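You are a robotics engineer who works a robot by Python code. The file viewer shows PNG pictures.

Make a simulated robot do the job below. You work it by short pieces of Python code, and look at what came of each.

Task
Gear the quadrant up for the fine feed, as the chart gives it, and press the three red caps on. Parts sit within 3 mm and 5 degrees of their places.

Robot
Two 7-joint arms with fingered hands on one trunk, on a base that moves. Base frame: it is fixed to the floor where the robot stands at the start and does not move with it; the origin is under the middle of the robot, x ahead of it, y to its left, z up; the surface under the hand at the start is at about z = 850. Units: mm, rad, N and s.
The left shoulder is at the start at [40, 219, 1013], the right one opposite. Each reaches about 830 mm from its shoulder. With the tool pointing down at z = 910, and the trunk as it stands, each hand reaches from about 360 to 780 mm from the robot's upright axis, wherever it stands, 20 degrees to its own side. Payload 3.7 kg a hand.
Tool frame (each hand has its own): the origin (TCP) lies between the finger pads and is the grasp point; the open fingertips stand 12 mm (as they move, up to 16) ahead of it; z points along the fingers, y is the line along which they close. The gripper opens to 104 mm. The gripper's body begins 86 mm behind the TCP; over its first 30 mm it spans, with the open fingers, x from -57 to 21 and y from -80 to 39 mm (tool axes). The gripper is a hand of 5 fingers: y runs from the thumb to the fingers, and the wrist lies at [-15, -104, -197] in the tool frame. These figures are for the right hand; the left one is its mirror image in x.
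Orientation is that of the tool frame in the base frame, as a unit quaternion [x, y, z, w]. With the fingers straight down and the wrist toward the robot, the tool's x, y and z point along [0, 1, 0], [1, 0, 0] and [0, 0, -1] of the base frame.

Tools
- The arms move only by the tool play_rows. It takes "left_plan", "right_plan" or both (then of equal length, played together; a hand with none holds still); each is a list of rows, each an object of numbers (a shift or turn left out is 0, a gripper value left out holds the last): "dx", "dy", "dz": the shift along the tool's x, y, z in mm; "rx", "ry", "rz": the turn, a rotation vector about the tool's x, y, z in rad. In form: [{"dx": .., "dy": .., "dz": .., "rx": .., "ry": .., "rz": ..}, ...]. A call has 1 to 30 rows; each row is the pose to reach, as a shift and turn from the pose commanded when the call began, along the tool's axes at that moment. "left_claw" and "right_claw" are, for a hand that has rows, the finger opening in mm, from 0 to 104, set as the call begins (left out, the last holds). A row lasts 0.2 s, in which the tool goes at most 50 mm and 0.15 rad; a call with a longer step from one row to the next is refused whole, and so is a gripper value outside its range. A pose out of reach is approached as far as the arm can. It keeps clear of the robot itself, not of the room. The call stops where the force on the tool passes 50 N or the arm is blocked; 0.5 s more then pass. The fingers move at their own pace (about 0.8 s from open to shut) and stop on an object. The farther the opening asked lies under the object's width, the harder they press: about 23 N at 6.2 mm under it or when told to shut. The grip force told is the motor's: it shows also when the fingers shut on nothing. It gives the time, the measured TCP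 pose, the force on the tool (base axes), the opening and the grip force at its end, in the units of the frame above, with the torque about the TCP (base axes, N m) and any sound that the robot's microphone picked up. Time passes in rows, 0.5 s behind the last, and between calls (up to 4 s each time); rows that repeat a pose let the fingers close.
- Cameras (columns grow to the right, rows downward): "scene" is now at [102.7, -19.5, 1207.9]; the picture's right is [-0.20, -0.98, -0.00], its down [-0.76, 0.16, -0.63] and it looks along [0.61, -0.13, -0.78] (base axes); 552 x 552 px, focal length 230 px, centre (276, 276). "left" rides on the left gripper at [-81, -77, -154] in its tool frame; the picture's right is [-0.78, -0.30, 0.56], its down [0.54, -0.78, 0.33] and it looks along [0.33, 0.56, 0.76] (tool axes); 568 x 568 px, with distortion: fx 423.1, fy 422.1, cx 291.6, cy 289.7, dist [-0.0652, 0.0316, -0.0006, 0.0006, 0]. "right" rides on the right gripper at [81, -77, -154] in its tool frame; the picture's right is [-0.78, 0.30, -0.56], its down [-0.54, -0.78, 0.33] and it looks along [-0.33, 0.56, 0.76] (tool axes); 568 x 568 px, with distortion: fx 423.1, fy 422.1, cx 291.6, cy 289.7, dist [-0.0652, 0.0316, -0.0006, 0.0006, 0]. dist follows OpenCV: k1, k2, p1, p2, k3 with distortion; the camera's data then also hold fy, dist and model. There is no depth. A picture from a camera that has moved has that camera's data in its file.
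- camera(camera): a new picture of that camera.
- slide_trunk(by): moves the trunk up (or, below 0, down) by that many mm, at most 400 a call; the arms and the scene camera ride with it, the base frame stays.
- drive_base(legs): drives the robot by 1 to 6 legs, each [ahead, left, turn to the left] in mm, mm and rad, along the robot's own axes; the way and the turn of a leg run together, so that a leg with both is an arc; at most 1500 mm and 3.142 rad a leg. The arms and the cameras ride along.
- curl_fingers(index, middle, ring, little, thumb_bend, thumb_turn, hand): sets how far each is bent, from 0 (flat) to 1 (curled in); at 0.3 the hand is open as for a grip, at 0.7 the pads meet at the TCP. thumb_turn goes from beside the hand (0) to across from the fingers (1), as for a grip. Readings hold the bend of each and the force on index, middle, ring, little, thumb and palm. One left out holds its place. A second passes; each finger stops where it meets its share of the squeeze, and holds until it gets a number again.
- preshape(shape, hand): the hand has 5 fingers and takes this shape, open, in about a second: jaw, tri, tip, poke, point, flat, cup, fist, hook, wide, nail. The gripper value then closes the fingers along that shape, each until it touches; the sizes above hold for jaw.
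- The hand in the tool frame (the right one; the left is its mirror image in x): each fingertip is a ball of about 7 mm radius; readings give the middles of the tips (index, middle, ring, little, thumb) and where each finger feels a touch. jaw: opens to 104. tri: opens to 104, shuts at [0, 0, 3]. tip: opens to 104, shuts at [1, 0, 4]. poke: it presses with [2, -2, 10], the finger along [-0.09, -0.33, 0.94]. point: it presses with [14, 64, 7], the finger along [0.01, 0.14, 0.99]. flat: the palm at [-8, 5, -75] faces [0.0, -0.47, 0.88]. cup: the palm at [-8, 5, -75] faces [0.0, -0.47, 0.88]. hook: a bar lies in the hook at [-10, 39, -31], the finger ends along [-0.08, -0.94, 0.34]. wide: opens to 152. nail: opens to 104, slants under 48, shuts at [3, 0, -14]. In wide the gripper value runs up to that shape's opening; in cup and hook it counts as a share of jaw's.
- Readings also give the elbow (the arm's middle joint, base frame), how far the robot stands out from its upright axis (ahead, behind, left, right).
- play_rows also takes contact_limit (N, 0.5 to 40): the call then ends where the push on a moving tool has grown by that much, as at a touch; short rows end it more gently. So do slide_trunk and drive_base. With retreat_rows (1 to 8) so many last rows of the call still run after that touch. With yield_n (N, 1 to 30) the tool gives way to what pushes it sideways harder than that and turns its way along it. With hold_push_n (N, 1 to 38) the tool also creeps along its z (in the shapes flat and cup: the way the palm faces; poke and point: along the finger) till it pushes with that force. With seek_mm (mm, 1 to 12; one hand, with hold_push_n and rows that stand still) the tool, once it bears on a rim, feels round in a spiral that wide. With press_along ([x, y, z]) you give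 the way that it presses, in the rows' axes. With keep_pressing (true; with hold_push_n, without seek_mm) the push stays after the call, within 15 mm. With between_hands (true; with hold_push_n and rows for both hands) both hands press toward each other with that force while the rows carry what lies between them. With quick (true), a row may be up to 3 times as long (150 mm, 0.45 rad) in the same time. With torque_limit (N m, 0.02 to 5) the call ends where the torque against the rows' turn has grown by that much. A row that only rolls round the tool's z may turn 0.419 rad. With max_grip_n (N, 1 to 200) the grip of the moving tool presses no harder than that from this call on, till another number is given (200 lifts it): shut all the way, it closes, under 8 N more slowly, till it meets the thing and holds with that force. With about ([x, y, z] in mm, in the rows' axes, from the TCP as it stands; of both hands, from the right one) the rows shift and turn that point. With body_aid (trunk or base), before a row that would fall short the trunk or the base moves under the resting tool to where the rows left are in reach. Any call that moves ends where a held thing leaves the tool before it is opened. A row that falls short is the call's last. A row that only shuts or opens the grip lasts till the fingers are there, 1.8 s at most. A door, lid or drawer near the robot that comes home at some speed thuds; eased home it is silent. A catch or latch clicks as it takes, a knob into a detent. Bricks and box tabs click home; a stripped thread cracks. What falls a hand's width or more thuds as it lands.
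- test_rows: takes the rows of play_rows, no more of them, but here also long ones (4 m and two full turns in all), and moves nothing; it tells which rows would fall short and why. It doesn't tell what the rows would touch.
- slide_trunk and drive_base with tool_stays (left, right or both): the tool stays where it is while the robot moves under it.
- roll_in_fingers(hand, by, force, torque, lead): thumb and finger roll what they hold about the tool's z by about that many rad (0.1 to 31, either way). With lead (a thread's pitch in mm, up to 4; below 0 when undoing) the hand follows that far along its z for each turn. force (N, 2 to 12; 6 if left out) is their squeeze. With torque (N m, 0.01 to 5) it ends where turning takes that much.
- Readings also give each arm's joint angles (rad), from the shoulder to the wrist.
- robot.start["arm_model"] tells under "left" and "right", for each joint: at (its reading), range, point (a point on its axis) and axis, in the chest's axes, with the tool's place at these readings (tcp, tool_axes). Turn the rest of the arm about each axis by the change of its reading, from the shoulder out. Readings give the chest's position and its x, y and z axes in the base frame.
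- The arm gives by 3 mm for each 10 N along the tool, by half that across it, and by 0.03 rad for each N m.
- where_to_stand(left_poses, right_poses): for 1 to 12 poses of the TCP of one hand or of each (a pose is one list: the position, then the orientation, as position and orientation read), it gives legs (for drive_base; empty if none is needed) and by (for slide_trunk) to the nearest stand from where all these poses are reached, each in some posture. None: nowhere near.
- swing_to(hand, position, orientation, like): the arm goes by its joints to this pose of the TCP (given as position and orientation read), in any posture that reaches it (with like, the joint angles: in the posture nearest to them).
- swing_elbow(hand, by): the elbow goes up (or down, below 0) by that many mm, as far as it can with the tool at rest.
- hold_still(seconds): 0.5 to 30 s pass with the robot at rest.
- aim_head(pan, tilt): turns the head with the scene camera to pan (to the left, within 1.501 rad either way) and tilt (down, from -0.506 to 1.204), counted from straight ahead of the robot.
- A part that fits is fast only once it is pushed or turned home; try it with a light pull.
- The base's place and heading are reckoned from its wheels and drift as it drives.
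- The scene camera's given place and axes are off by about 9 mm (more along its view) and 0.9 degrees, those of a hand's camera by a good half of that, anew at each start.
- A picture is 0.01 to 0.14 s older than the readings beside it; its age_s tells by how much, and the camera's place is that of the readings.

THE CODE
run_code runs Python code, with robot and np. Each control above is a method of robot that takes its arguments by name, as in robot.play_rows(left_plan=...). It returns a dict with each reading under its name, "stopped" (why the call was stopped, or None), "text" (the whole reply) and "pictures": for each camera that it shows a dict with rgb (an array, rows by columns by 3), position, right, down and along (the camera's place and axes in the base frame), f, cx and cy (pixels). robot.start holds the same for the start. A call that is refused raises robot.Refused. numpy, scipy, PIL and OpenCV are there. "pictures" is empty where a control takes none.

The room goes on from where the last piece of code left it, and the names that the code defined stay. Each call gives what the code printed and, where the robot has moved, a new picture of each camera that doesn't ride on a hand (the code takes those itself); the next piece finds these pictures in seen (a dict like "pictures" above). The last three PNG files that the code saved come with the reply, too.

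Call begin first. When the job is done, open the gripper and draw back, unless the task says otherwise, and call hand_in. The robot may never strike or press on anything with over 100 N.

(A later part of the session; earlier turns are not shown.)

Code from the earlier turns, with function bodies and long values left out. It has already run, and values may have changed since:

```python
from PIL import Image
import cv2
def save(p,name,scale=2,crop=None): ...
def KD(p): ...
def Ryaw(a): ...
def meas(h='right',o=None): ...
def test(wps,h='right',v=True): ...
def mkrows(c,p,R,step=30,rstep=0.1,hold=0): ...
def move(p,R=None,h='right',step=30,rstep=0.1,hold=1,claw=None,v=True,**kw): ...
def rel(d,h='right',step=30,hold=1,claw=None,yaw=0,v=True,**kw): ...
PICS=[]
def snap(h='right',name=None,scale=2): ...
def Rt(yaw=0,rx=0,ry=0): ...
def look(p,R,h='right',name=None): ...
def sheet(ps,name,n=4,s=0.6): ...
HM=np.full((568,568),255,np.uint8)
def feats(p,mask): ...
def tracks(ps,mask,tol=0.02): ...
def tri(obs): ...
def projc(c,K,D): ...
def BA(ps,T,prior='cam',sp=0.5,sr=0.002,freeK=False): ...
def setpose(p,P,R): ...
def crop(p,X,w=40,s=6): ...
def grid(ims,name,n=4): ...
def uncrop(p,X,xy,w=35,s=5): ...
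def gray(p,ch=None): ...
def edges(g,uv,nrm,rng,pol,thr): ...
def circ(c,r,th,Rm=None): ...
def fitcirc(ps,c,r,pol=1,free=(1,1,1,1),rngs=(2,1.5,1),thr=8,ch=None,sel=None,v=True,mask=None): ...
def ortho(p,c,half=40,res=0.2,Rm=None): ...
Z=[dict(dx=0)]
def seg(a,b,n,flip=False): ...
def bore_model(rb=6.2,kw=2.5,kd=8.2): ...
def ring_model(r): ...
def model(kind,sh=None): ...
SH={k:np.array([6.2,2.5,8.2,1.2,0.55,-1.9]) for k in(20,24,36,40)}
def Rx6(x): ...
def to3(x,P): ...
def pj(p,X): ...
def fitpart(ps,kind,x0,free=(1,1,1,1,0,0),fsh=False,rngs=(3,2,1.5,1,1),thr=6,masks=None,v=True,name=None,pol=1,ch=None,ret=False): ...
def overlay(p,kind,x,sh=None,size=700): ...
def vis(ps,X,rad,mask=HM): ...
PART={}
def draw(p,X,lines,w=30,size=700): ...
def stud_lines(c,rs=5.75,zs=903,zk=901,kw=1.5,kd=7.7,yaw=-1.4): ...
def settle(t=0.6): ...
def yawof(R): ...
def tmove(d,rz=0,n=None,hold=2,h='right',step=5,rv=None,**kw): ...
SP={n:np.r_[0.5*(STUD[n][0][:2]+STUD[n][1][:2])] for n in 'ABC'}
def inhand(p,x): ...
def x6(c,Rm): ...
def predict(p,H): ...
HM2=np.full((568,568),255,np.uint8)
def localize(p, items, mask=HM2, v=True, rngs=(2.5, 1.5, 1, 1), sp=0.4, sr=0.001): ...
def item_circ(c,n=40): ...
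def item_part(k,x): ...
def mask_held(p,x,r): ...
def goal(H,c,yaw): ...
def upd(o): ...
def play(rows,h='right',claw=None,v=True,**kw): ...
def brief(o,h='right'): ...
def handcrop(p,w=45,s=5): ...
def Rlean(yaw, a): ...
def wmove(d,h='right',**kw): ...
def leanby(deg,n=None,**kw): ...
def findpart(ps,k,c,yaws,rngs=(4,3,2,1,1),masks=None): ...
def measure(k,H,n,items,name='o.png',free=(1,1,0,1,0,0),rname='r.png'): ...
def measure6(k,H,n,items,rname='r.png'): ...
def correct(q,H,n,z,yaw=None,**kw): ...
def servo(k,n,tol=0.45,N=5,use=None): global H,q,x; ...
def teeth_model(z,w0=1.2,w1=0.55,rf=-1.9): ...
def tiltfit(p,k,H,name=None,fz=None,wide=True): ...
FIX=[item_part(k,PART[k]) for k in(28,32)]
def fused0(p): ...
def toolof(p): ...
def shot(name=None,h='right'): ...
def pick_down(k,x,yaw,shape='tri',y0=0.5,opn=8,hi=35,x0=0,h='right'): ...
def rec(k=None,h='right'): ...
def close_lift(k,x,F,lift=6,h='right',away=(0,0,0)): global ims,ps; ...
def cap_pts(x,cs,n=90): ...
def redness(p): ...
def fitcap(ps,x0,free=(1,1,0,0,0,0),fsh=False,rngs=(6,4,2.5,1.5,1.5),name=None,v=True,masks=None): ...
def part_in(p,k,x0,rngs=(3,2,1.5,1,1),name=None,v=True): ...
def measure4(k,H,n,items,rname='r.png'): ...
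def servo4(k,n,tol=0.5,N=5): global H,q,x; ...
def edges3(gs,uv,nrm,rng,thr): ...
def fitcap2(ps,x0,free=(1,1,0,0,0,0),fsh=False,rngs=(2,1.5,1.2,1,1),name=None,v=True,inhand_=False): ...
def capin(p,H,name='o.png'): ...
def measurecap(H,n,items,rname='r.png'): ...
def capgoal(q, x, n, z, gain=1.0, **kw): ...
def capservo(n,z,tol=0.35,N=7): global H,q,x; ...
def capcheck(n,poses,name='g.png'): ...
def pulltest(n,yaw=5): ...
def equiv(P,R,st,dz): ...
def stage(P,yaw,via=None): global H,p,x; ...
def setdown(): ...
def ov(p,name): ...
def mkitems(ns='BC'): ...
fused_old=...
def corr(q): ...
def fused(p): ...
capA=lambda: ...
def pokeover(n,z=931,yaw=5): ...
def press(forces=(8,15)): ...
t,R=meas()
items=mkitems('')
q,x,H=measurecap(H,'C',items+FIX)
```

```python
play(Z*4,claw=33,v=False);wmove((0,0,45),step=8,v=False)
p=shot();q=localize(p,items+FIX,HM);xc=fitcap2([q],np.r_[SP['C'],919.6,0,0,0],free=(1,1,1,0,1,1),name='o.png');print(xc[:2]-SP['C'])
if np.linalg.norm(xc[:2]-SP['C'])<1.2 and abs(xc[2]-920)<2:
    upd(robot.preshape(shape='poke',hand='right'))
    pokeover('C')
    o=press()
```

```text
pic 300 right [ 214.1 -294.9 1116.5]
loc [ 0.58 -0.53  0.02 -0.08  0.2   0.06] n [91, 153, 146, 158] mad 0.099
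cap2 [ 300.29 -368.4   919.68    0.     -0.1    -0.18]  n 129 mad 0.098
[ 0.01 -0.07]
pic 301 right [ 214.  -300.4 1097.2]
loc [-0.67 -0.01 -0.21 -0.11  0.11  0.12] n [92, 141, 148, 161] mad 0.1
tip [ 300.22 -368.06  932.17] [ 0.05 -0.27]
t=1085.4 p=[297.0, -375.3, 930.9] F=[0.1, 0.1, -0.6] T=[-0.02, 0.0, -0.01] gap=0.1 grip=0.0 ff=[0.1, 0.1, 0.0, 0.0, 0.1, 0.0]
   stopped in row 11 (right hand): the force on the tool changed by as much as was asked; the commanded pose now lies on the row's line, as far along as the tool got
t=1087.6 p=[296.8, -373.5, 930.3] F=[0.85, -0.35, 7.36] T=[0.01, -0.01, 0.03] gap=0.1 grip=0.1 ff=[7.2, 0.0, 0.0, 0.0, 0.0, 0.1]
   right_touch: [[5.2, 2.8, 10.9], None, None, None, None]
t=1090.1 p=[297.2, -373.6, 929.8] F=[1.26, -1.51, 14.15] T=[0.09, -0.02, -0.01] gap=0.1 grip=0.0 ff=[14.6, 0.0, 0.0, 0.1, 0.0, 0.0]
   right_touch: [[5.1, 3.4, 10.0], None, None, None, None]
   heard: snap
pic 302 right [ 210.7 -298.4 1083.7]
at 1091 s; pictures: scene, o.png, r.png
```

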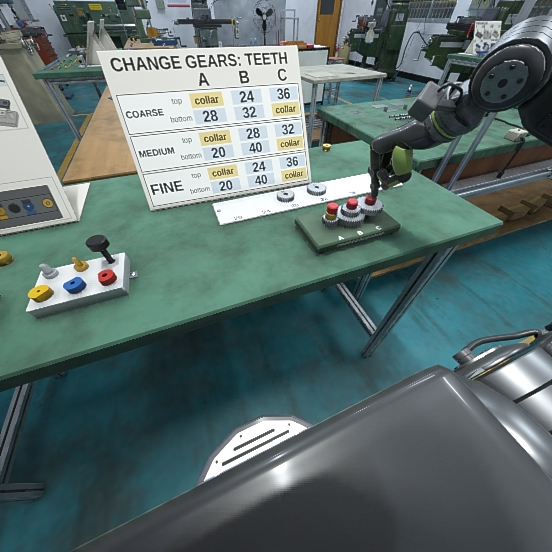

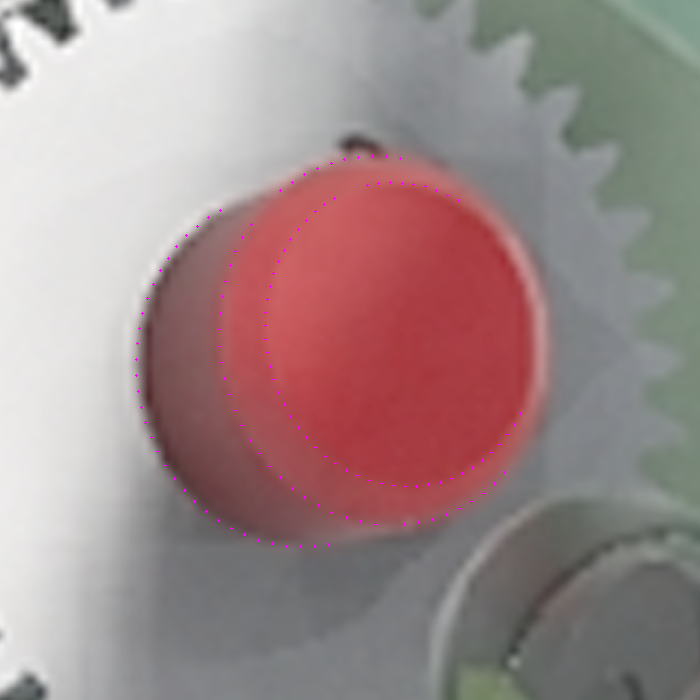

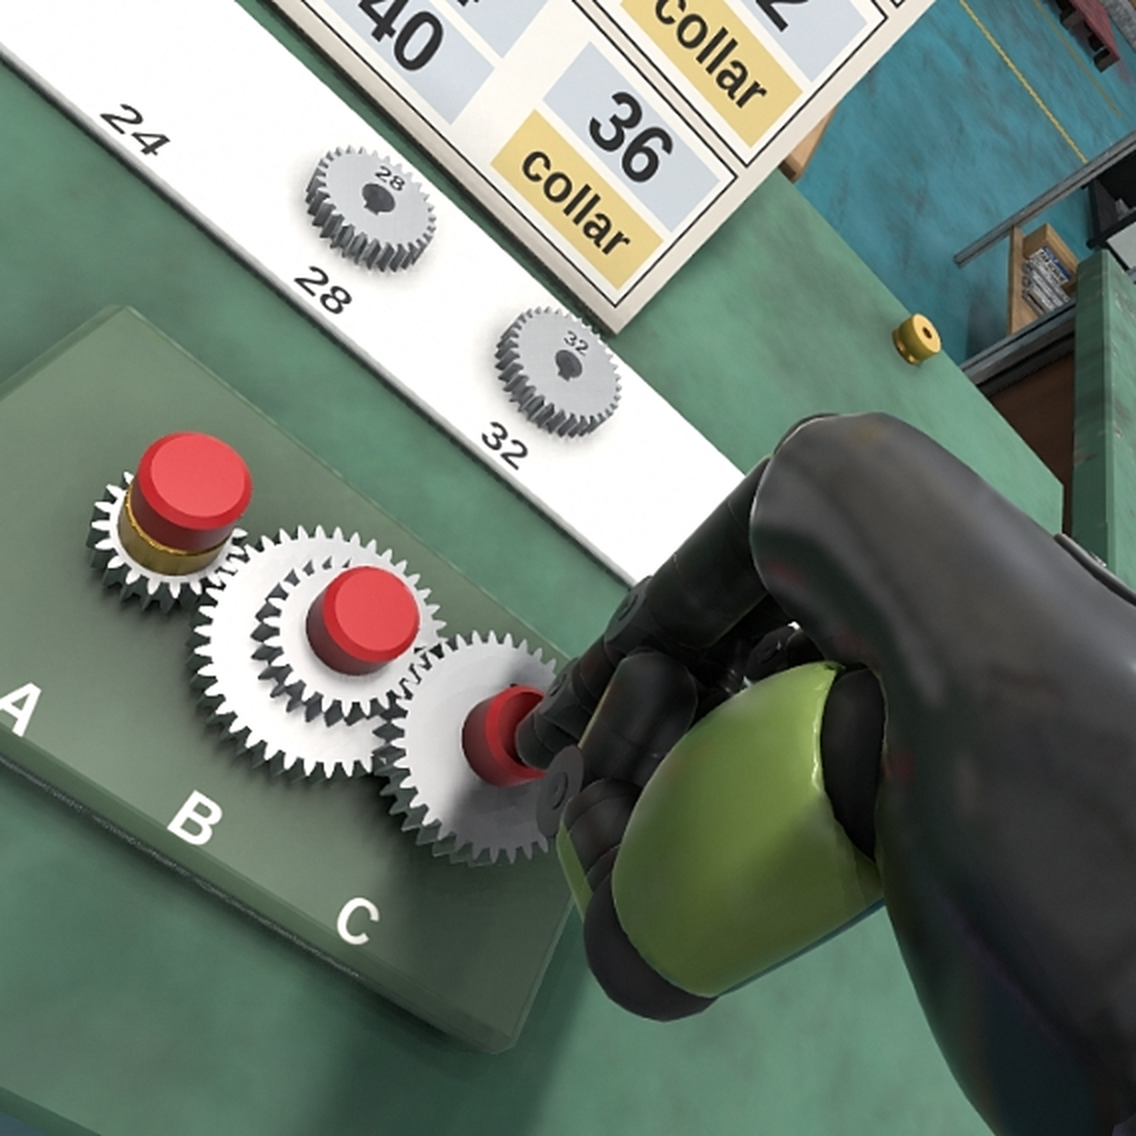

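```python
wmove((0,0,30),step=6,v=False)
pulltest('C')
LP=[((310,-400,965),5),((330,-420,970),20),((290,-390,965),-15),((300,-370,965),5),((330,-350,965),25)]
pp=[localize(fused(look(np.array(a,float),Ryaw(b))),items+FIX,HM) for a,b in LP]
def vis(p,P):
    u=pj(p,circ(P,13,np.linspace(0,6.28,24)))
    return (u.min()>3 and u.max()<564) and (HM[u[:,1].astype(int),u[:,0].astype(int)]>0).all()
for n in 'ABC':
    s=[p for p in pp if vis(p,np.r_[SP[n],915])]
    xx=fitcap2(s,np.r_[SP[n],919.8,0,0,0],free=(1,1,1,0,1,1),v=False);print('cap',n,len(s),'off',xx[:2]-SP[n],'ztop',xx[2].round(2),'tilt',xx[4:])
for nm,k,n in (('A20',20,'A'),('B40',40,'B'),('B24',24,'B'),('C36',36,'C')):
    xx=fitpart(pp,k,PART[nm],free=(1,1,1,1,1,1),masks=HM,rngs=(1.5,1,1),v=False);print(nm,'off',xx[:2]-SP[n],'z',xx[2].round(2),'yaw,tilt',xx[3:],'was',PART[nm])
save(pp[3],'r.png',2)
```

```text
pic 303 right [ 215.5 -292.7 1076.3]
in tool [-2.13 -0.17  2.37]
t=1100.3 p=[298.2, -371.9, 917.9] F=[-0.84, -0.12, 0.27] T=[0.01, 0.02, -0.03] gap=14.7 grip=6.1 ff=[3.1, 1.6, 0.0, 0.1, 6.5, 0.1]
   right_touch: [[7.4, 8.9, 4.0], [-5.7, 9.6, 2.1], None, None, [-0.2, -10.9, 3.3]]
t=1102.1 p=[298.2, -371.7, 918.3] F=[-1.4, -2.2, -0.9] T=[-0.05, 0.04, 0.0] gap=14.7 grip=6.3 ff=[2.7, 1.6, 0.1, 0.0, 6.4, 0.1]
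   right_touch: [[6.7, 9.0, 4.1], [-5.5, 9.1, 3.6], None, None, [-0.5, -10.5, 2.9]]
t=1102.7 p=[298.2, -371.7, 918.4] F=[-1.95, -0.95, -1.05] T=[-0.01, 0.01, -0.02] gap=14.6 grip=5.7 ff=[2.8, 1.9, 0.0, 0.0, 6.2, 0.0]
   right_touch: [[7.1, 9.2, 3.5], [-5.1, 9.5, 2.4], None, None, [0.2, -11.1, 2.9]]
pic 304 right [ 226.8 -329.5 1118.5]
loc [ 0.11 -0.17 -0.21  0.08 -0.13  0.26] n [90, 36, 150, 160] mad 0.1
pic 305 right [ 228.1 -370.4 1124.9]
loc [ 0.48  0.47 -0.28  0.17 -0.09  0.13] n [85, 38, 149, 161] mad 0.103
pic 306 right [ 236.5 -290.3 1121.6]
loc [ 0.13  0.37 -0.15  0.03 -0.15 -0.02] n [92, 36, 148, 159] mad 0.1
pic 307 right [ 216.3 -294.8 1118.9]
loc [-0.54  0.5   0.23  0.12 -0.06 -0.05] n [93, 34, 147, 160] mad 0.101
pic 308 right [ 225.4 -308.8 1119.4]
loc [ 0.72 -0.81 -0.18 -0.2   0.27 -0.1 ] n [98, 30, 149, 9] mad 0.103
cap A 2 off [ 0.02 -0.08] ztop 920.27 tilt [-0.28 -0.81]
cap B 5 off [ 0.04 -0.1 ] ztop 920.49 tilt [-0.21 -0.25]
cap C 4 off [ 0.04 -0.04] ztop 920.68 tilt [-0.29 -0.33]
A20 off [-0.12 -0.06] z 892.32 yaw,tilt [ 1.71  0.18 -0.8 ] was [ 302.22 -278.23  893.21   -1.12    0.07   -0.82]
B40 off [ 0.3  -0.08] z 892.47 yaw,tilt [-1.36  0.24 -0.3 ] was [ 301.61 -323.26  892.6    -1.62    0.11   -0.16]
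B24 off [-0.25 -0.12] z 904.61 yaw,tilt [-1.41  0.38 -0.61] was [ 301.18 -323.41  904.43   -1.2    -0.05   -0.48]
C36 off [ 0.09 -0.18] z 905.23 yaw,tilt [ 0.39  0.16 -0.06] was [ 300.37 -368.53  904.98   -1.55   -0.22    0.08]
at 1117 s; pictures: scene, r.png
```

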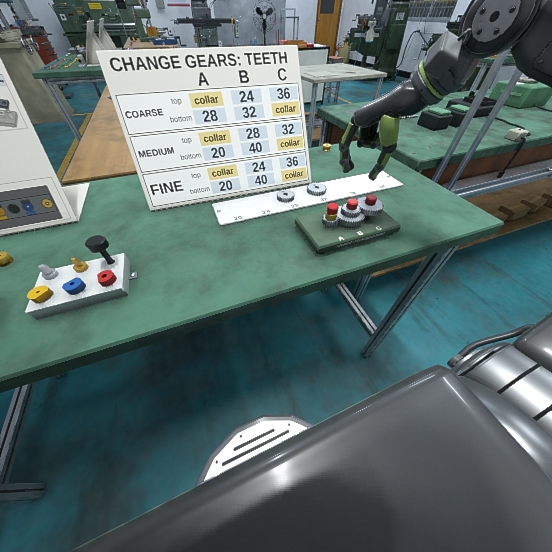

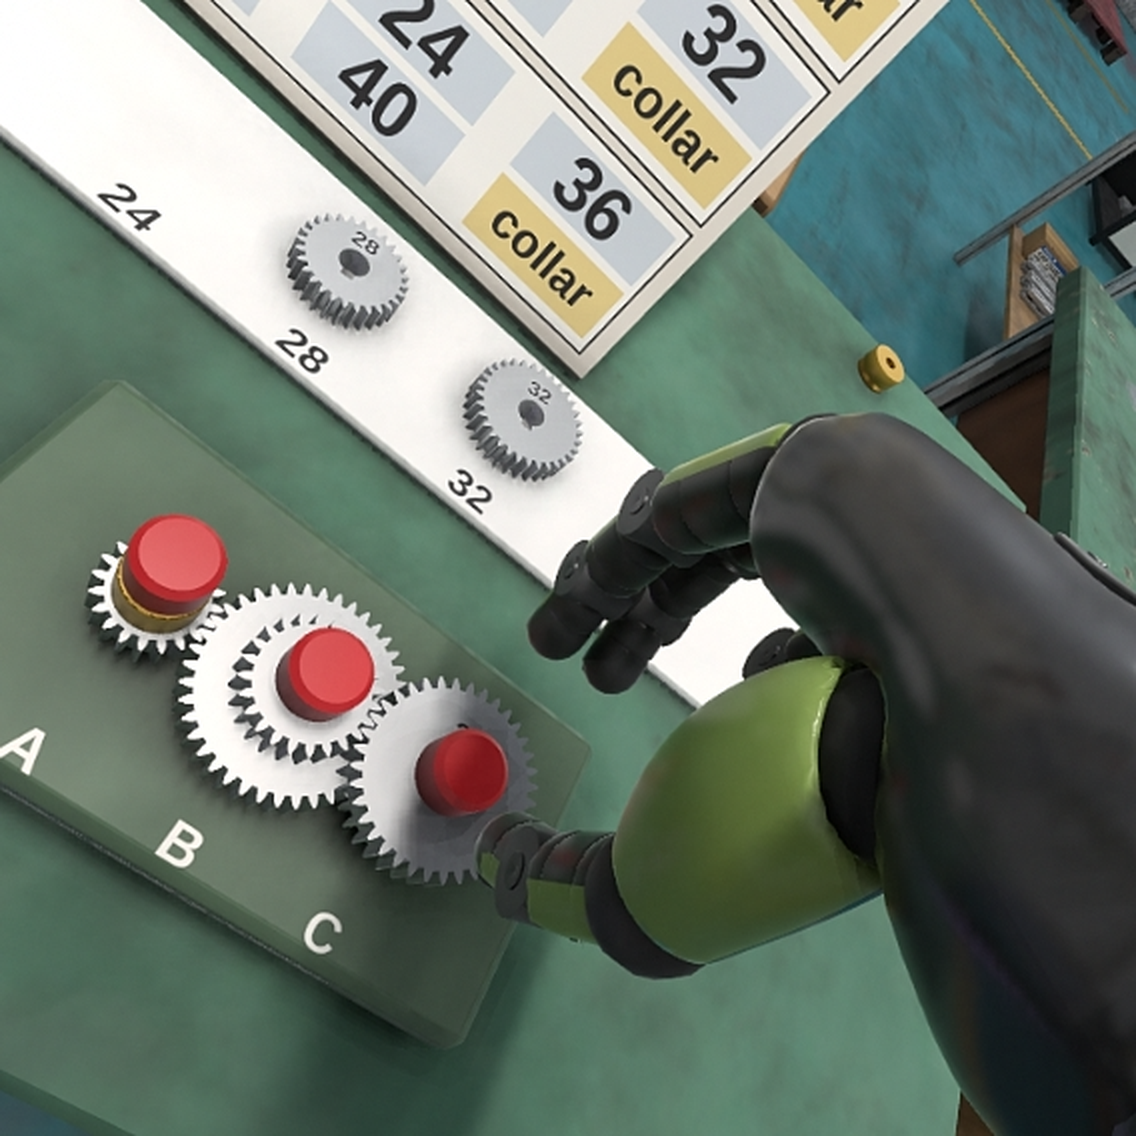

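```python
n='C'
move(np.r_[SP[n]+[-0.3,-2],950],Ryaw(5),claw=33,v=False)
o=move(np.r_[SP[n]+[-0.3,-2],922],Ryaw(5),step=4,contact_limit=3,v=False)
for i in range(2):
    p=shot();x=fitcap2([localize(p,items+FIX,HM,v=False)],np.r_[SP[n],920.3,0,0,0],v=False);d=inhand(localize(p,items+FIX,HM,v=False),x)[0];print('in tool',d)
    if i==0 or np.abs(d-[0.3,0.5,-0.8]).max()>0.8: tmove((d[0]-0.3,d[1]-0.5,d[2]+0.8),v=False)
o=play(Z*9,claw=0,max_grip_n=6)
o=play(Z*10,hold_push_n=2.5,press_along=[0,0,-1])
p=shot();q=localize(p,items+FIX,HM,v=False);xx=fitcap2([q],np.r_[SP[n],920.3,0,0,0],free=(1,1,1,0,0,0),inhand_=True)
o=settle(0.6);brief(o)
play(Z*4,claw=36,v=False);wmove((0,0,40),step=10,v=False)
def capmask(p):
    m=HM.copy();th=np.linspace(0,6.28,40)
    for n,zs in (('A',(893,921)),('B',(905,921)),('C',(905,921))):
        uv=np.vstack([pj(p,circ(np.r_[SP[n],z],12,th)) for z in zs]);cv2.fillConvexPoly(m,cv2.convexHull(uv.astype(np.int32)),0)
    return m
LP=[((310,-390,965),5),((320,-340,965),20),((290,-340,965),-15),((300,-310,965),5),((330,-300,965),25)]
pp=[localize(fused(look(np.array(a,float),Ryaw(b))),items+FIX,HM,v=False) for a,b in LP]
ms=[capmask(p) for p in pp]
for nm,k,n in (('A20',20,'A'),('B40',40,'B'),('B24',24,'B'),('C36',36,'C')):
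    xx=fitpart(pp,k,PART[nm],free=(1,1,1,1,0,0),masks=ms,rngs=(2,1.5,1,1),v=False);print(nm,'off',xx[:2]-SP[n],'z',xx[2].round(2),'yaw,tilt',xx[3:],'was',PART[nm])
    if k==20: Image.fromarray(overlay(pp[3],k,xx)).save('o.png')
for n in 'ABC':
    s=[p for p in pp if vis(p,np.r_[SP[n],915])]
    if s:
        xx=fitcap2(s,np.r_[SP[n],919.8,0,0,0],free=(1,1,1,0,1,1),v=False);print('cap',n,len(s),'off',xx[:2]-SP[n],'ztop',xx[2].round(2),'tilt',xx[4:])
```

```text
pic 309 right [ 215.6 -295.5 1075.5]
in tool [ 0.13 -0.48  1.49]
pic 310 right [ 215.5 -295.2 1073.3]
in tool [-0.12  0.57 -0.96]
t=1124.9 p=[299.0, -369.7, 918.8] F=[-0.45, -0.31, -0.17] T=[-0.03, 0.02, -0.02] gap=13.8 grip=5.5 ff=[2.5, 2.5, 0.0, 0.0, 6.4, 0.0]
   right_touch: [[6.0, 9.1, 3.2], [-6.7, 10.0, 3.5], None, None, [0.7, -10.0, 2.2]]
t=1127.1 p=[299.1, -369.6, 919.3] F=[-1.29, -0.31, -2.38] T=[-0.02, 0.0, -0.02] gap=14.3 grip=6.2 ff=[2.8, 2.4, 0.1, 0.0, 6.3, 0.0]
   right_touch: [[6.0, 9.8, 3.6], [-5.8, 9.8, 4.0], None, None, [1.0, -9.6, 3.0]]
pic 311 right [ 215.2 -295.  1073.6]
cap2 [ 300.42 -368.51  920.43    0.      0.      0.  ]  n 92 mad 0.1
t=1128.3 p=[299.1, -369.5, 919.2] F=[-1.47, -1.37, -1.19] T=[-0.01, -0.04, 0.01] gap=14.3 grip=6.3 ff=[2.6, 2.5, 0.0, 0.1, 6.3, 0.0]
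   right_touch: [[6.6, 8.4, 3.9], [-6.2, 10.6, 2.7], None, None, [1.1, -9.8, 2.6]]
pic 312 right [ 225.4 -315.2 1120.7]
pic 313 right [ 220.  -287.1 1118.6]
pic 314 right [ 234.6 -239.7 1116.8]
pic 315 right [ 216.3 -236.2 1119.2]
pic 316 right [ 223.7 -258.9 1119. ]
A20 off [-0.21 -0.02] z 892.48 yaw,tilt [ 1.87  0.07 -0.82] was [ 302.22 -278.23  893.21   -1.12    0.07   -0.82]
B40 off [ 0.21 -0.04] z 892.65 yaw,tilt [-1.38  0.11 -0.16] was [ 301.61 -323.26  892.6    -1.62    0.11   -0.16]
B24 off [-0.26 -0.11] z 904.58 yaw,tilt [-1.46 -0.05 -0.48] was [ 301.18 -323.41  904.43   -1.2    -0.05   -0.48]
C36 off [ 0.11 -0.22] z 905.1 yaw,tilt [ 0.08 -0.22  0.08] was [ 300.37 -368.53  904.98   -1.55   -0.22    0.08]
cap A 4 off [-0.01 -0.14] ztop 920.33 tilt [-0.19 -0.56]
cap B 4 off [ 0.02 -0.12] ztop 920.58 tilt [-0.21 -0.11]
cap C 2 off [ 0.05 -0.08] ztop 920.67 tilt [-0.02 -0.16]
at 1142 s; pictures: scene, o.png
```

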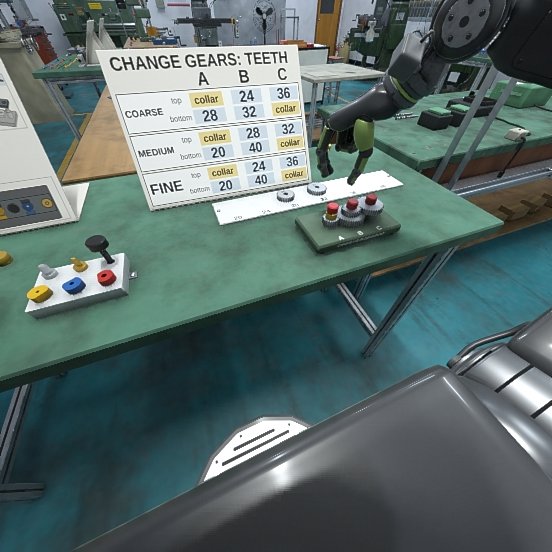

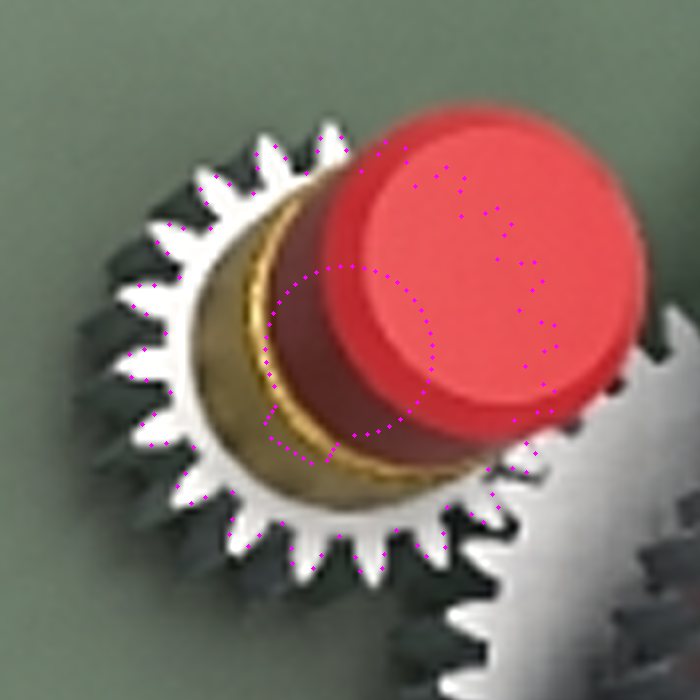

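```python
def a20(p,old):
    f=fused_old(p) if old else fused(p)
    u=pj(f,circ(np.r_[SP['A'],892.5],17,np.linspace(0,6.28,24)))
    if u.min()<3 or u.max()>564 or (HM[u[:,1].astype(int),u[:,0].astype(int)]>0).mean()<0.85 or np.linalg.norm(f['position']-np.r_[SP['A'],892])>300: return None
    f=localize(f,FIX+[item_part(40,PART['B40'])],HM,v=False)
    best=None
    for y0 in (-3,0,3):
        r=fitpart([f],20,np.r_[SP['A'],892.5,y0,0,0],free=(1,1,0,1,0,0),masks=[capmask(f)],rngs=(2,1.5,1,1),v=False,ret=True)
        if best is None or r[1]>best[1]: best=r
    return best
for p in PICS[150:]:
    if p['h']!='right': continue
    if 240<=p['id']<=258: continue
    try:
        r=a20(p,p['id']<240)
        if r is not None and (p['id']<240 or p['id']%3==0): print(p['id'],p['tool'][0],(r[0][:2]-SP['A']).round(2),r[0][3].round(2),round(r[1]))
    except Exception as e: pass
```

```text
156 [ 302.5 -368.1  934.7] [-0.18  0.12] -1.03 44
157 [ 302.3 -368.6  931.2] [-0.12  0.1 ] -1.09 50
158 [ 303.2 -368.5  929.4] [-0.12  0.1 ] -1.21 48
159 [ 302.  -369.1  920. ] [-0.14  0.12] -1.1 49
160 [ 303.3 -368.9  918.1] [-0.14  0.09] -1.14 45
161 [ 301.5 -369.7  918. ] [-0.12  0.12] -1.05 49
162 [ 302.  -368.8  917.9] [-0.16  0.07] -1.13 44
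163 [ 301.8 -368.1  918.2] [-0.14  0.09] -1.04 47
164 [ 302.  -368.5  919.2] [-0.14  0.14] -1.13 50
165 [ 302.  -368.5  919.2] [-0.16  0.13] -1.1 48
166 [ 301.6 -369.5  905.3] [-0.13  0.14] -1.12 50
168 [ 334.7 -381.3  944.4] [-0.07  0.08] -1.14 54
211 [ 300.2 -278.2  930.4] [-0.31  0.21] -1.26 48
212 [ 301.7 -278.7  930.6] [-0.08  0.21] -1.13 48
213 [ 301.6 -278.5  918.8] [-0.12  0.44] -1.33 37
214 [ 303.2 -279.7  918.5] [0.2  0.29] -1.29 38
215 [ 302.  -279.5  919.3] [-0.12  0.13] -0.96 35
216 [ 303.8 -279.   904.8] [0.12 0.22] -0.66 26
217 [ 336.  -350.7  943.9] [-0.16  0.11] -0.91 45
218 [ 345.3 -308.9  944.9] [-0.15  0.14] -0.99 45
226 [ 303.8 -279.1  931. ] [-0.14  0.09] -0.91 43
227 [ 301.3 -279.2  929.2] [-0.01  0.22] -1.04 40
228 [ 301.2 -278.6  927.9] [-0.16  0.25] -1.13 41
229 [ 302.3 -278.9  917.2] [-0.14  0.22] -1.24 26
230 [ 310.  -320.3  958.1] [-0.13  0.07] -1.08 56
231 [ 309.9 -270.5  960.7] [-0.18  0.11] -1.15 51
232 [ 305.2 -279.8  940.1] [-0.03  0.1 ] -1.11 51
233 [ 306.  -279.   929.6] [-0.21  0.13] 2.02 51
234 [ 302.9 -277.4  920.9] [-0.37  0.03] 0.55 26
235 [ 309.8 -320.6  961.5] [-0.21  0.1 ] 1.8 56
236 [ 310.8 -270.4  958.9] [-0.19  0.12] 1.73 54
276 [ 300.5 -327.1  933. ] [-0.22  0.06] 1.78 55
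279 [ 300.3 -325.9  962.9] [-0.19  0.07] 1.73 54
282 [ 298.2 -330.4  929.2] [-0.15  0.05] 1.71 56
294 [ 299.4 -369.6  931.9] [-0.16  0.13] 1.75 57
297 [ 299.8 -370.2  929.7] [-0.16  0.14] 1.78 58
300 [ 299.4 -368.8  963. ] [-0.14  0.12] 1.83 54
303 [ 301.6 -368.2  920.1] [-0.12  0.15] 1.76 53
309 [ 300.5 -370.   922.4] [-0.15  0.13] 1.74 56
315 [ 300.2 -310.3  965.9] [-0.15  0.11] 1.67 56
at 1142 s; pictures: none, as the robot has not moved
```

```python
print(SH)
c=[]
for p in PICS[:232]:
    if p['h']!='right': continue
    f=fused_old(p);P=np.r_[SP['A'],903.];u=pj(f,circ(P,12,np.linspace(0,6.28,24)))
    if u.min()<3 or u.max()>564 or (HM[u[:,1].astype(int),u[:,0].astype(int)]>0).mean()<0.99: continue
    v=f['position']-P;d=np.linalg.norm(v)
    if d<270:c.append((p['id'],round(d),round(np.degrees(np.arccos(v[2]/d))),round(np.degrees(np.arctan2(v[1],v[0])))))
print(c)
```

```text
{20: array([ 6.07,  2.55,  8.33,  1.22,  0.61, -1.91]), 24: array([ 6.08,  2.54,  8.35,  1.24,  0.63, -1.9 ]), 36: array([ 6.08,  2.54,  8.38,  1.28,  0.67, -1.85]), 40: array([ 6.12,  2.55,  8.36,  1.31,  0.62, -1.84]), 'c': array([ 6.28,  2.78,  8.48, 11.23]), 'cap': array([9.]), 28: array([ 6.08,  2.54,  8.35,  1.24,  0.63, -1.9 ]), 32: array([ 6.08,  2.54,  8.38,  1.28,  0.67, -1.85])}
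[(3, 264, 17, -169), (4, 235, 26, 164), (6, 231, 17, 171), (7, 235, 19, -141), (8, 270, 27, -119), (10, 218, 25, 141), (32, 205, 23, -172), (93, 174, 11, 149), (94, 148, 13, 147), (96, 214, 29, -131), (97, 163, 27, -174), (99, 213, 29, -130), (114, 202, 25, 152), (115, 189, 27, 151), (116, 190, 27, 151), (117, 165, 32, 151), (119, 210, 21, -157), (126, 215, 30, 139), (127, 214, 30, 138), (128, 204, 32, 137), (129, 203, 31, 138), (130, 204, 32, 138), (131, 203, 32, 137), (132, 203, 32, 138), (133, 199, 32, 137), (134, 191, 34, 136), (136, 198, 14, 178), (137, 205, 20, -180), (144, 203, 25, 153), (145, 191, 26, 154), (146, 178, 29, 154), (148, 212, 21, -164), (156, 200, 21, -174), (157, 199, 22, -170), (158, 198, 22, -171), (159, 190, 23, -170), (160, 185, 23, -172), (161, 186, 23, -172), (162, 186, 23, -173), (163, 186, 23, -173), (164, 187, 23, -173), (165, 187, 23, -173), (166, 174, 25, -172), (168, 221, 27, -135), (211, 214, 31, 138), (212, 213, 31, 137), (213, 204, 32, 137), (214, 202, 32, 137), (215, 203, 32, 137), (216, 190, 34, 137), (217, 202, 14, 180), (218, 207, 17, 179), (226, 213, 30, 139), (227, 212, 30, 138), (228, 211, 31, 138), (229, 202, 32, 137), (230, 224, 20, 151), (231, 236, 25, 179)]
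at 1142 s; pictures: none, as the robot has not moved
```

```python
o=[]
for i,z in ((93,902),(94,902),(97,902),(136,902),(217,904.9),(218,904.9)):
    f=fused_old(PICS[i]);im=ortho(f,np.r_[SP['A'],z],half=14,res=0.05).copy()
    im=np.clip(255*(im/255.)**0.7,0,255).astype(np.uint8)
    for k in range(-12,13,2):
        a=int(280+k/0.05);cv2.line(im,(a,550),(a,559),(255,0,255),1);cv2.line(im,(0,a),(8,a),(255,0,255),1)
    cv2.putText(im,str(i),(15,25),0,0.8,(255,0,255),2);o.append(im)
grid(o,'g.png',3)
```

```text
at 1142 s; pictures: g.png
```

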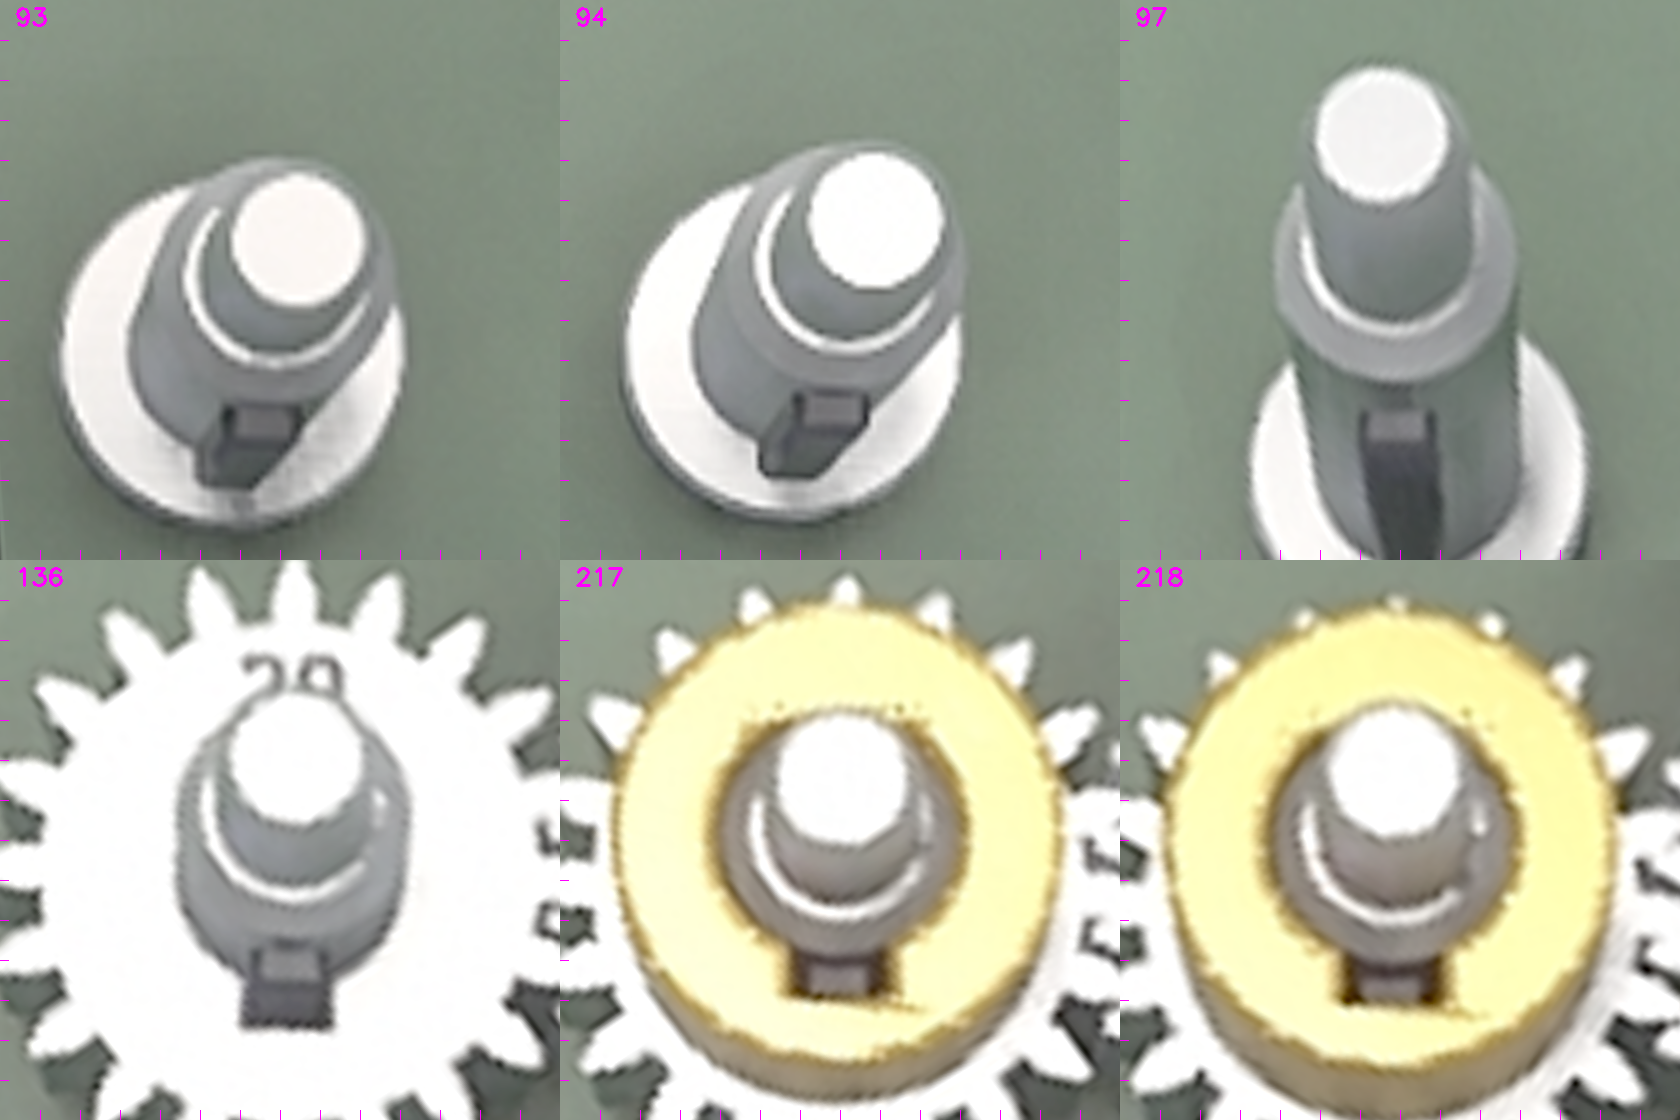

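```python
def unwrap(f,c,r,z0,z1,a0=70,a1=250,da=0.15,dz=0.06):
    A,Zz=np.meshgrid(np.radians(np.arange(a0,a1,da)),np.arange(z1,z0,-dz))
    P=np.c_[c[0]+r*np.cos(A.ravel()),c[1]+r*np.sin(A.ravel()),Zz.ravel()]
    uv=pj(f,P).reshape(A.shape+(2,)).astype(np.float32)
    return cv2.remap(f['rgb'],uv[...,0],uv[...,1],cv2.INTER_CUBIC)
o=[]
for i in (226,229,230,232,233,235,277,284):
    f=fused_old(PICS[i]) if i<240 else fused(PICS[i])
    f=localize(f,FIX+[item_part(40,PART['B40'])],HM,v=False)
    im=unwrap(f,SP['A']+[-0.15,-0.1],11.1,892,906.5).copy()
    im=np.clip(255*(im/200.)**0.8,0,255).astype(np.uint8);cv2.putText(im,str(i),(5,25),0,0.8,(255,0,255),2);o.append(im)
Image.fromarray(np.vstack(o[:4])).save('a.png');Image.fromarray(np.vstack(o[4:])).save('b.png')
```

```text
at 1142 s; pictures: a.png, b.png
```

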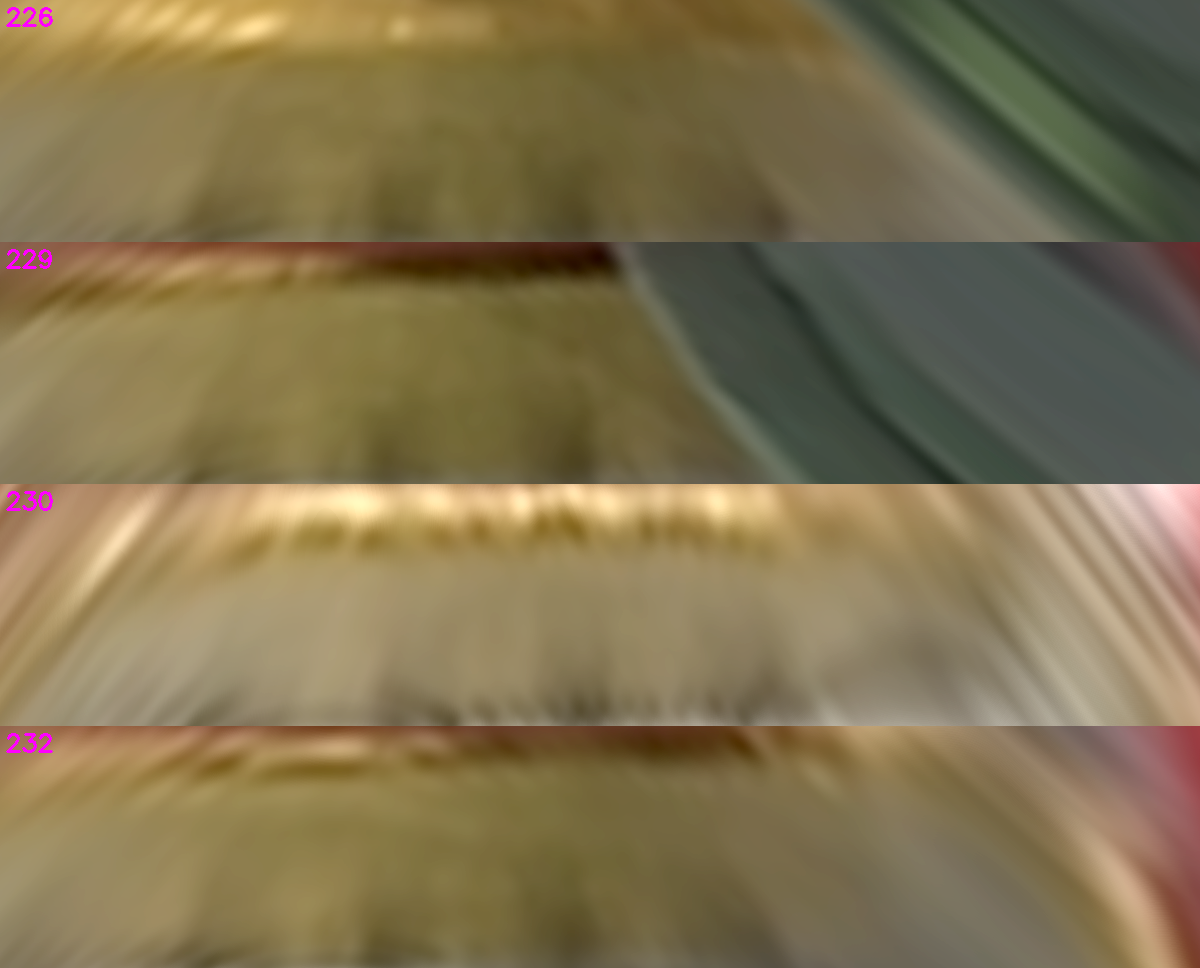

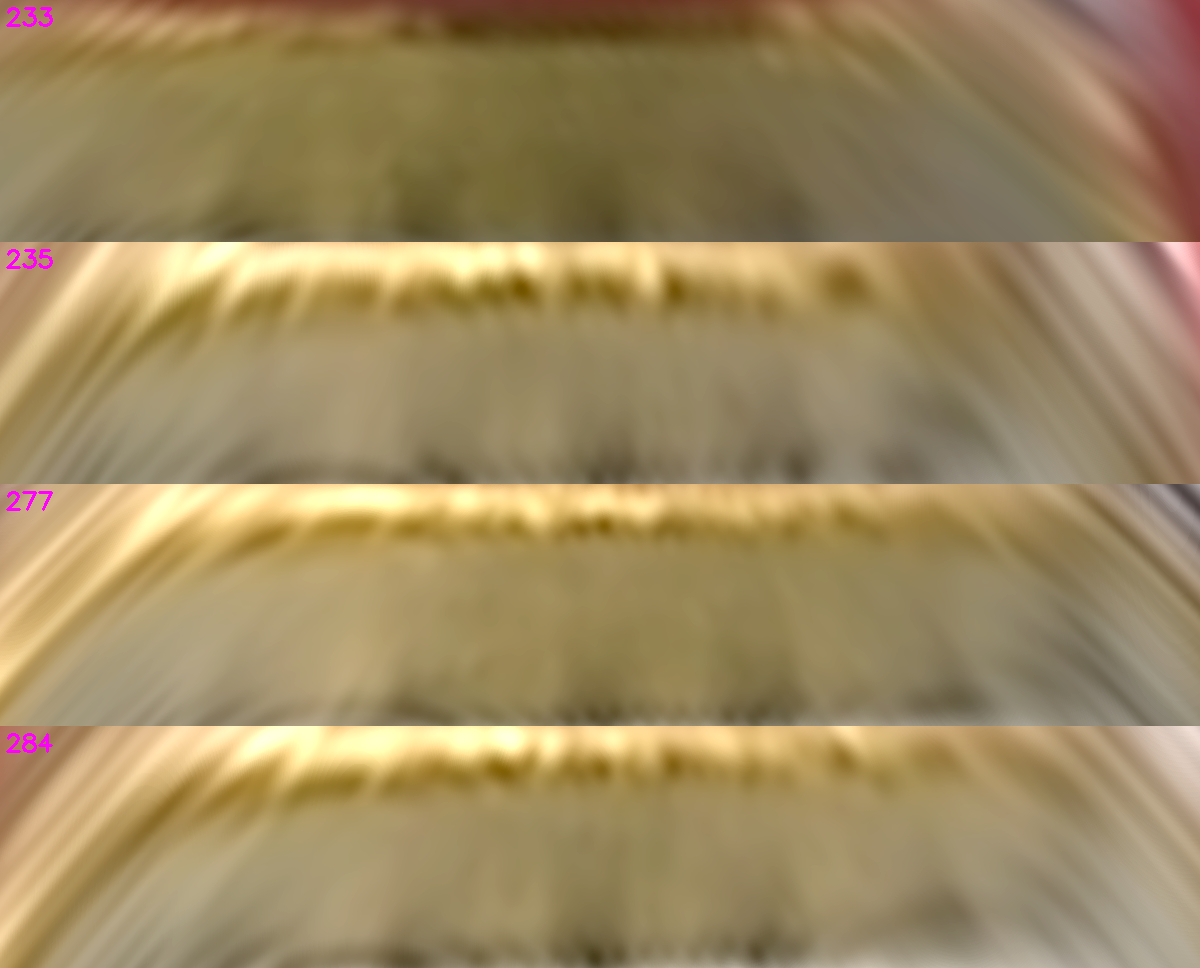

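```python
for nm,k in (('A20',20),('B40',40),('B24',24),('C36',36)):
    PART[nm]=fitpart(pp,k,PART[nm],free=(1,1,1,1,0,0),masks=ms,rngs=(2,1.5,1,1),v=False)
itemsA=[item_part(40,PART['B40']),item_part(24,PART['B24'])]+FIX
n='A';YW=10
move(np.r_[SP[n]+[-0.3,-2],955],Ryaw(YW),claw=38,v=False)
o=move(np.r_[SP[n]+[-0.3,-2],925],Ryaw(YW),step=4,contact_limit=3,v=False)
def where():
    p=shot('r.png');q=localize(p,itemsA,HM,v=False);t,R=toolof(q);d=R.T@(np.r_[SP['A'],904.9]-t)
    print('collar top in tool',d,'yaw',np.degrees(np.arctan2(R[1,1],R[0,1])).round(2));return q,d
q,d=where()
tmove((d[0]-0.2,d[1]-0.5,0),v=False)
o=tmove((0,0,d[2]-5),step=2,contact_limit=2.5,hold=0)
q,d=where()
```

```text
pic 317 right [ 211.4 -211.4 1078.9]
collar top in tool [-0.47  1.57 20.54] yaw 10.1
t=1148.2 p=[301.6, -280.4, 909.2] F=[-0.5, 0.7, -0.6] T=[0.01, -0.03, -0.01] gap=35.9 grip=0.1 ff=[0.0, 0.0, 0.0, 0.0, 0.0, 0.0]
pic 318 right [ 211.5 -212.4 1064. ]
collar top in tool [0.9  0.61 5.25] yaw 10.1
at 1149 s; pictures: scene, r.png
```

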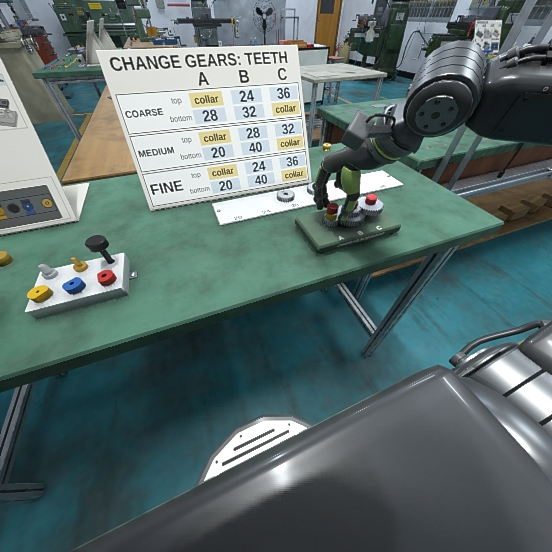

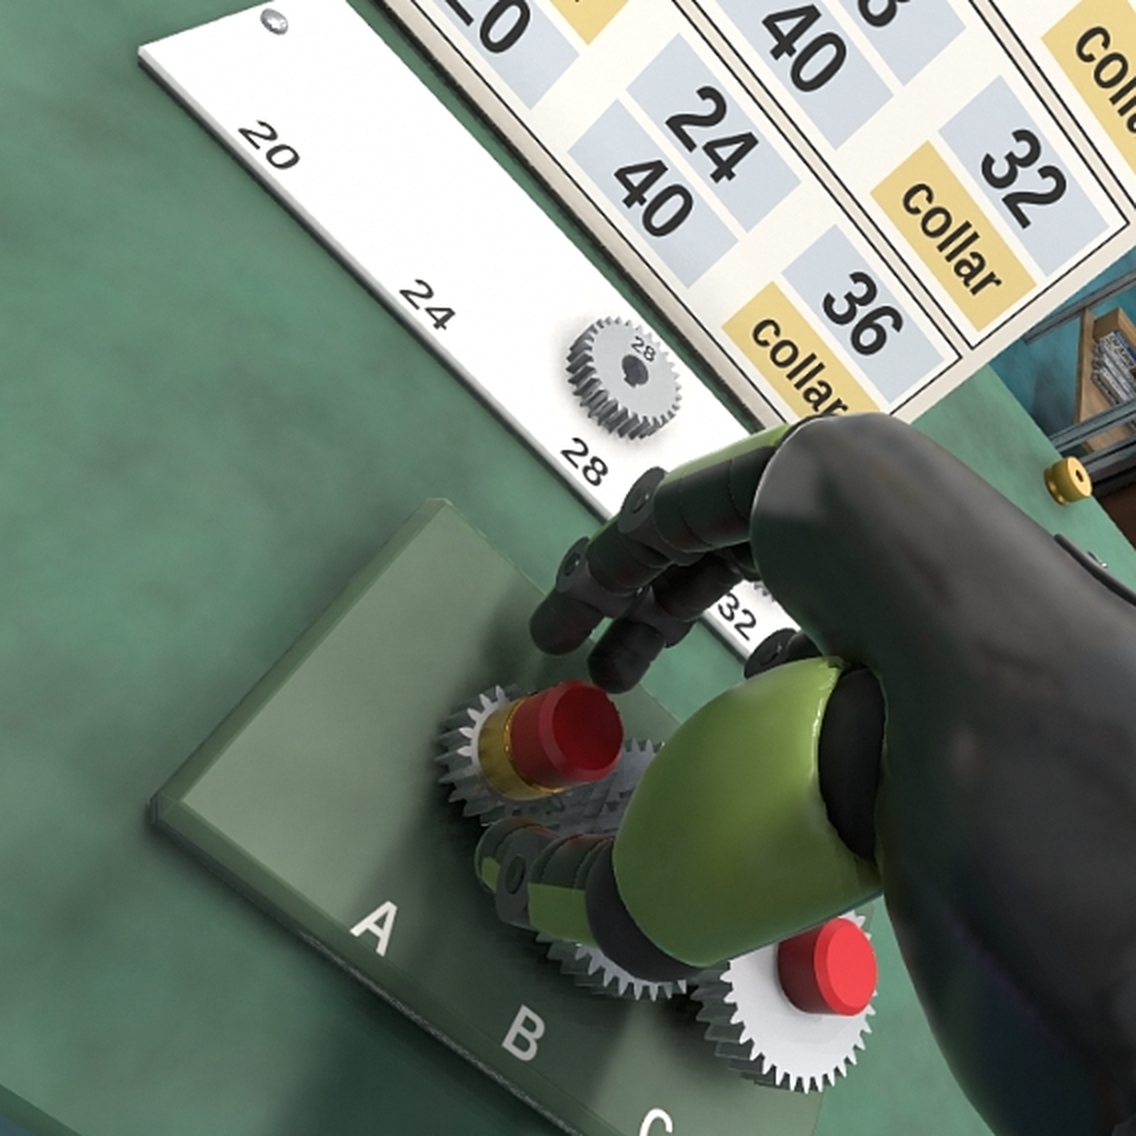

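```python
o=tmove((d[0]-0.2,d[1]-0.5,d[2]-0.7),step=1,contact_limit=2.5,hold=1)
q,d=where()
if np.hypot(d[0]-0.2,d[1]-0.5)>0.9:
    tmove((d[0]-0.2,d[1]-0.5,0),v=False);q,d=where()
o=play(Z*9,claw=0,max_grip_n=6)
def tz(n=6):
    T=[];F=[]
    for i in range(n):
        o=settle(0.5);T.append(o['right_wrist_torque'][2]);F.append(o['right_mean force'])
    return np.mean(T),np.std(T),np.mean(F,0),o['right_finger forces']
print(tz(10))
q,d=where()
def gyaw(q):
    r=fitpart([q],20,PART['A20'],free=(0,0,0,1,0,0),masks=[capmask(q)*HM2//max(1,HM2.max())],rngs=(2,1.5,1,1),v=False,ret=True);return r[0][3].round(2),round(r[1])
print(gyaw(q))
```

```text
t=1150.2 p=[301.9, -281.5, 903.6] F=[0.1, 0.0, -0.4] T=[-0.02, -0.01, 0.01] gap=35.9 grip=0.0 ff=[0.0, 0.0, 0.0, 0.0, 0.0, 0.1]
pic 319 right [ 212.2 -212.9 1057.2]
collar top in tool [ 0.54 -0.16 -0.38] yaw 10.15
t=1153.4 p=[302.0, -281.5, 903.8] F=[-0.01, 0.05, 0.27] T=[0.01, -0.03, 0.01] gap=15.0 grip=3.8 ff=[2.2, 3.4, 0.0, 0.1, 4.8, 0.1]
   right_touch: [[6.2, 8.8, 4.3], [-5.9, 9.6, 4.9], None, None, [0.2, -12.1, 3.4]]
(np.float64(-0.003), np.float64(0.021), array([0.01, 0.  , 0.11]), [2.3, 3.5, 0.0, 0.0, 4.8, 0.1])
pic 320 right [ 212.2 -212.9 1057.2]
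collar top in tool [ 0.57 -0.22 -0.35] yaw 10.15
Traceback (most recent call last):
  File "code132", line 15, in <module>
    print(gyaw(q))
          ~~~~^^^
  File "code132", line 14, in gyaw
    r=fitpart([q],20,PART['A20'],free=(0,0,0,1,0,0),masks=[capmask(q)*HM2//max(1,HM2.max())],rngs=(2,1.5,1,1),v=False,ret=True);return r[0][3].round(2),round(r[1])
  File "code16", line 53, in fitpart
    s=least_squares(f,np.r_[x[fr],sh] if fsh else x[fr],loss='cauchy',f_scale=0.25);x[fr]=s.x[:nf]
  File "code16", line 52, in f
    return np.concatenate([w*np.sum((pj(p,X[ok])-e)*n,1) for p,ok,e,n,w in O if ok.sum()])
           ~~~~~~~~~~~~~~^^^^^^^^^^^^^^^^^^^^^^^^^^^^^^^^^^^^^^^^^^^^^^^^^^^^^^^^^^^^^^^^^
ValueError: need at least one array to concatenate
at 1159 s; pictures: scene, r.png
```

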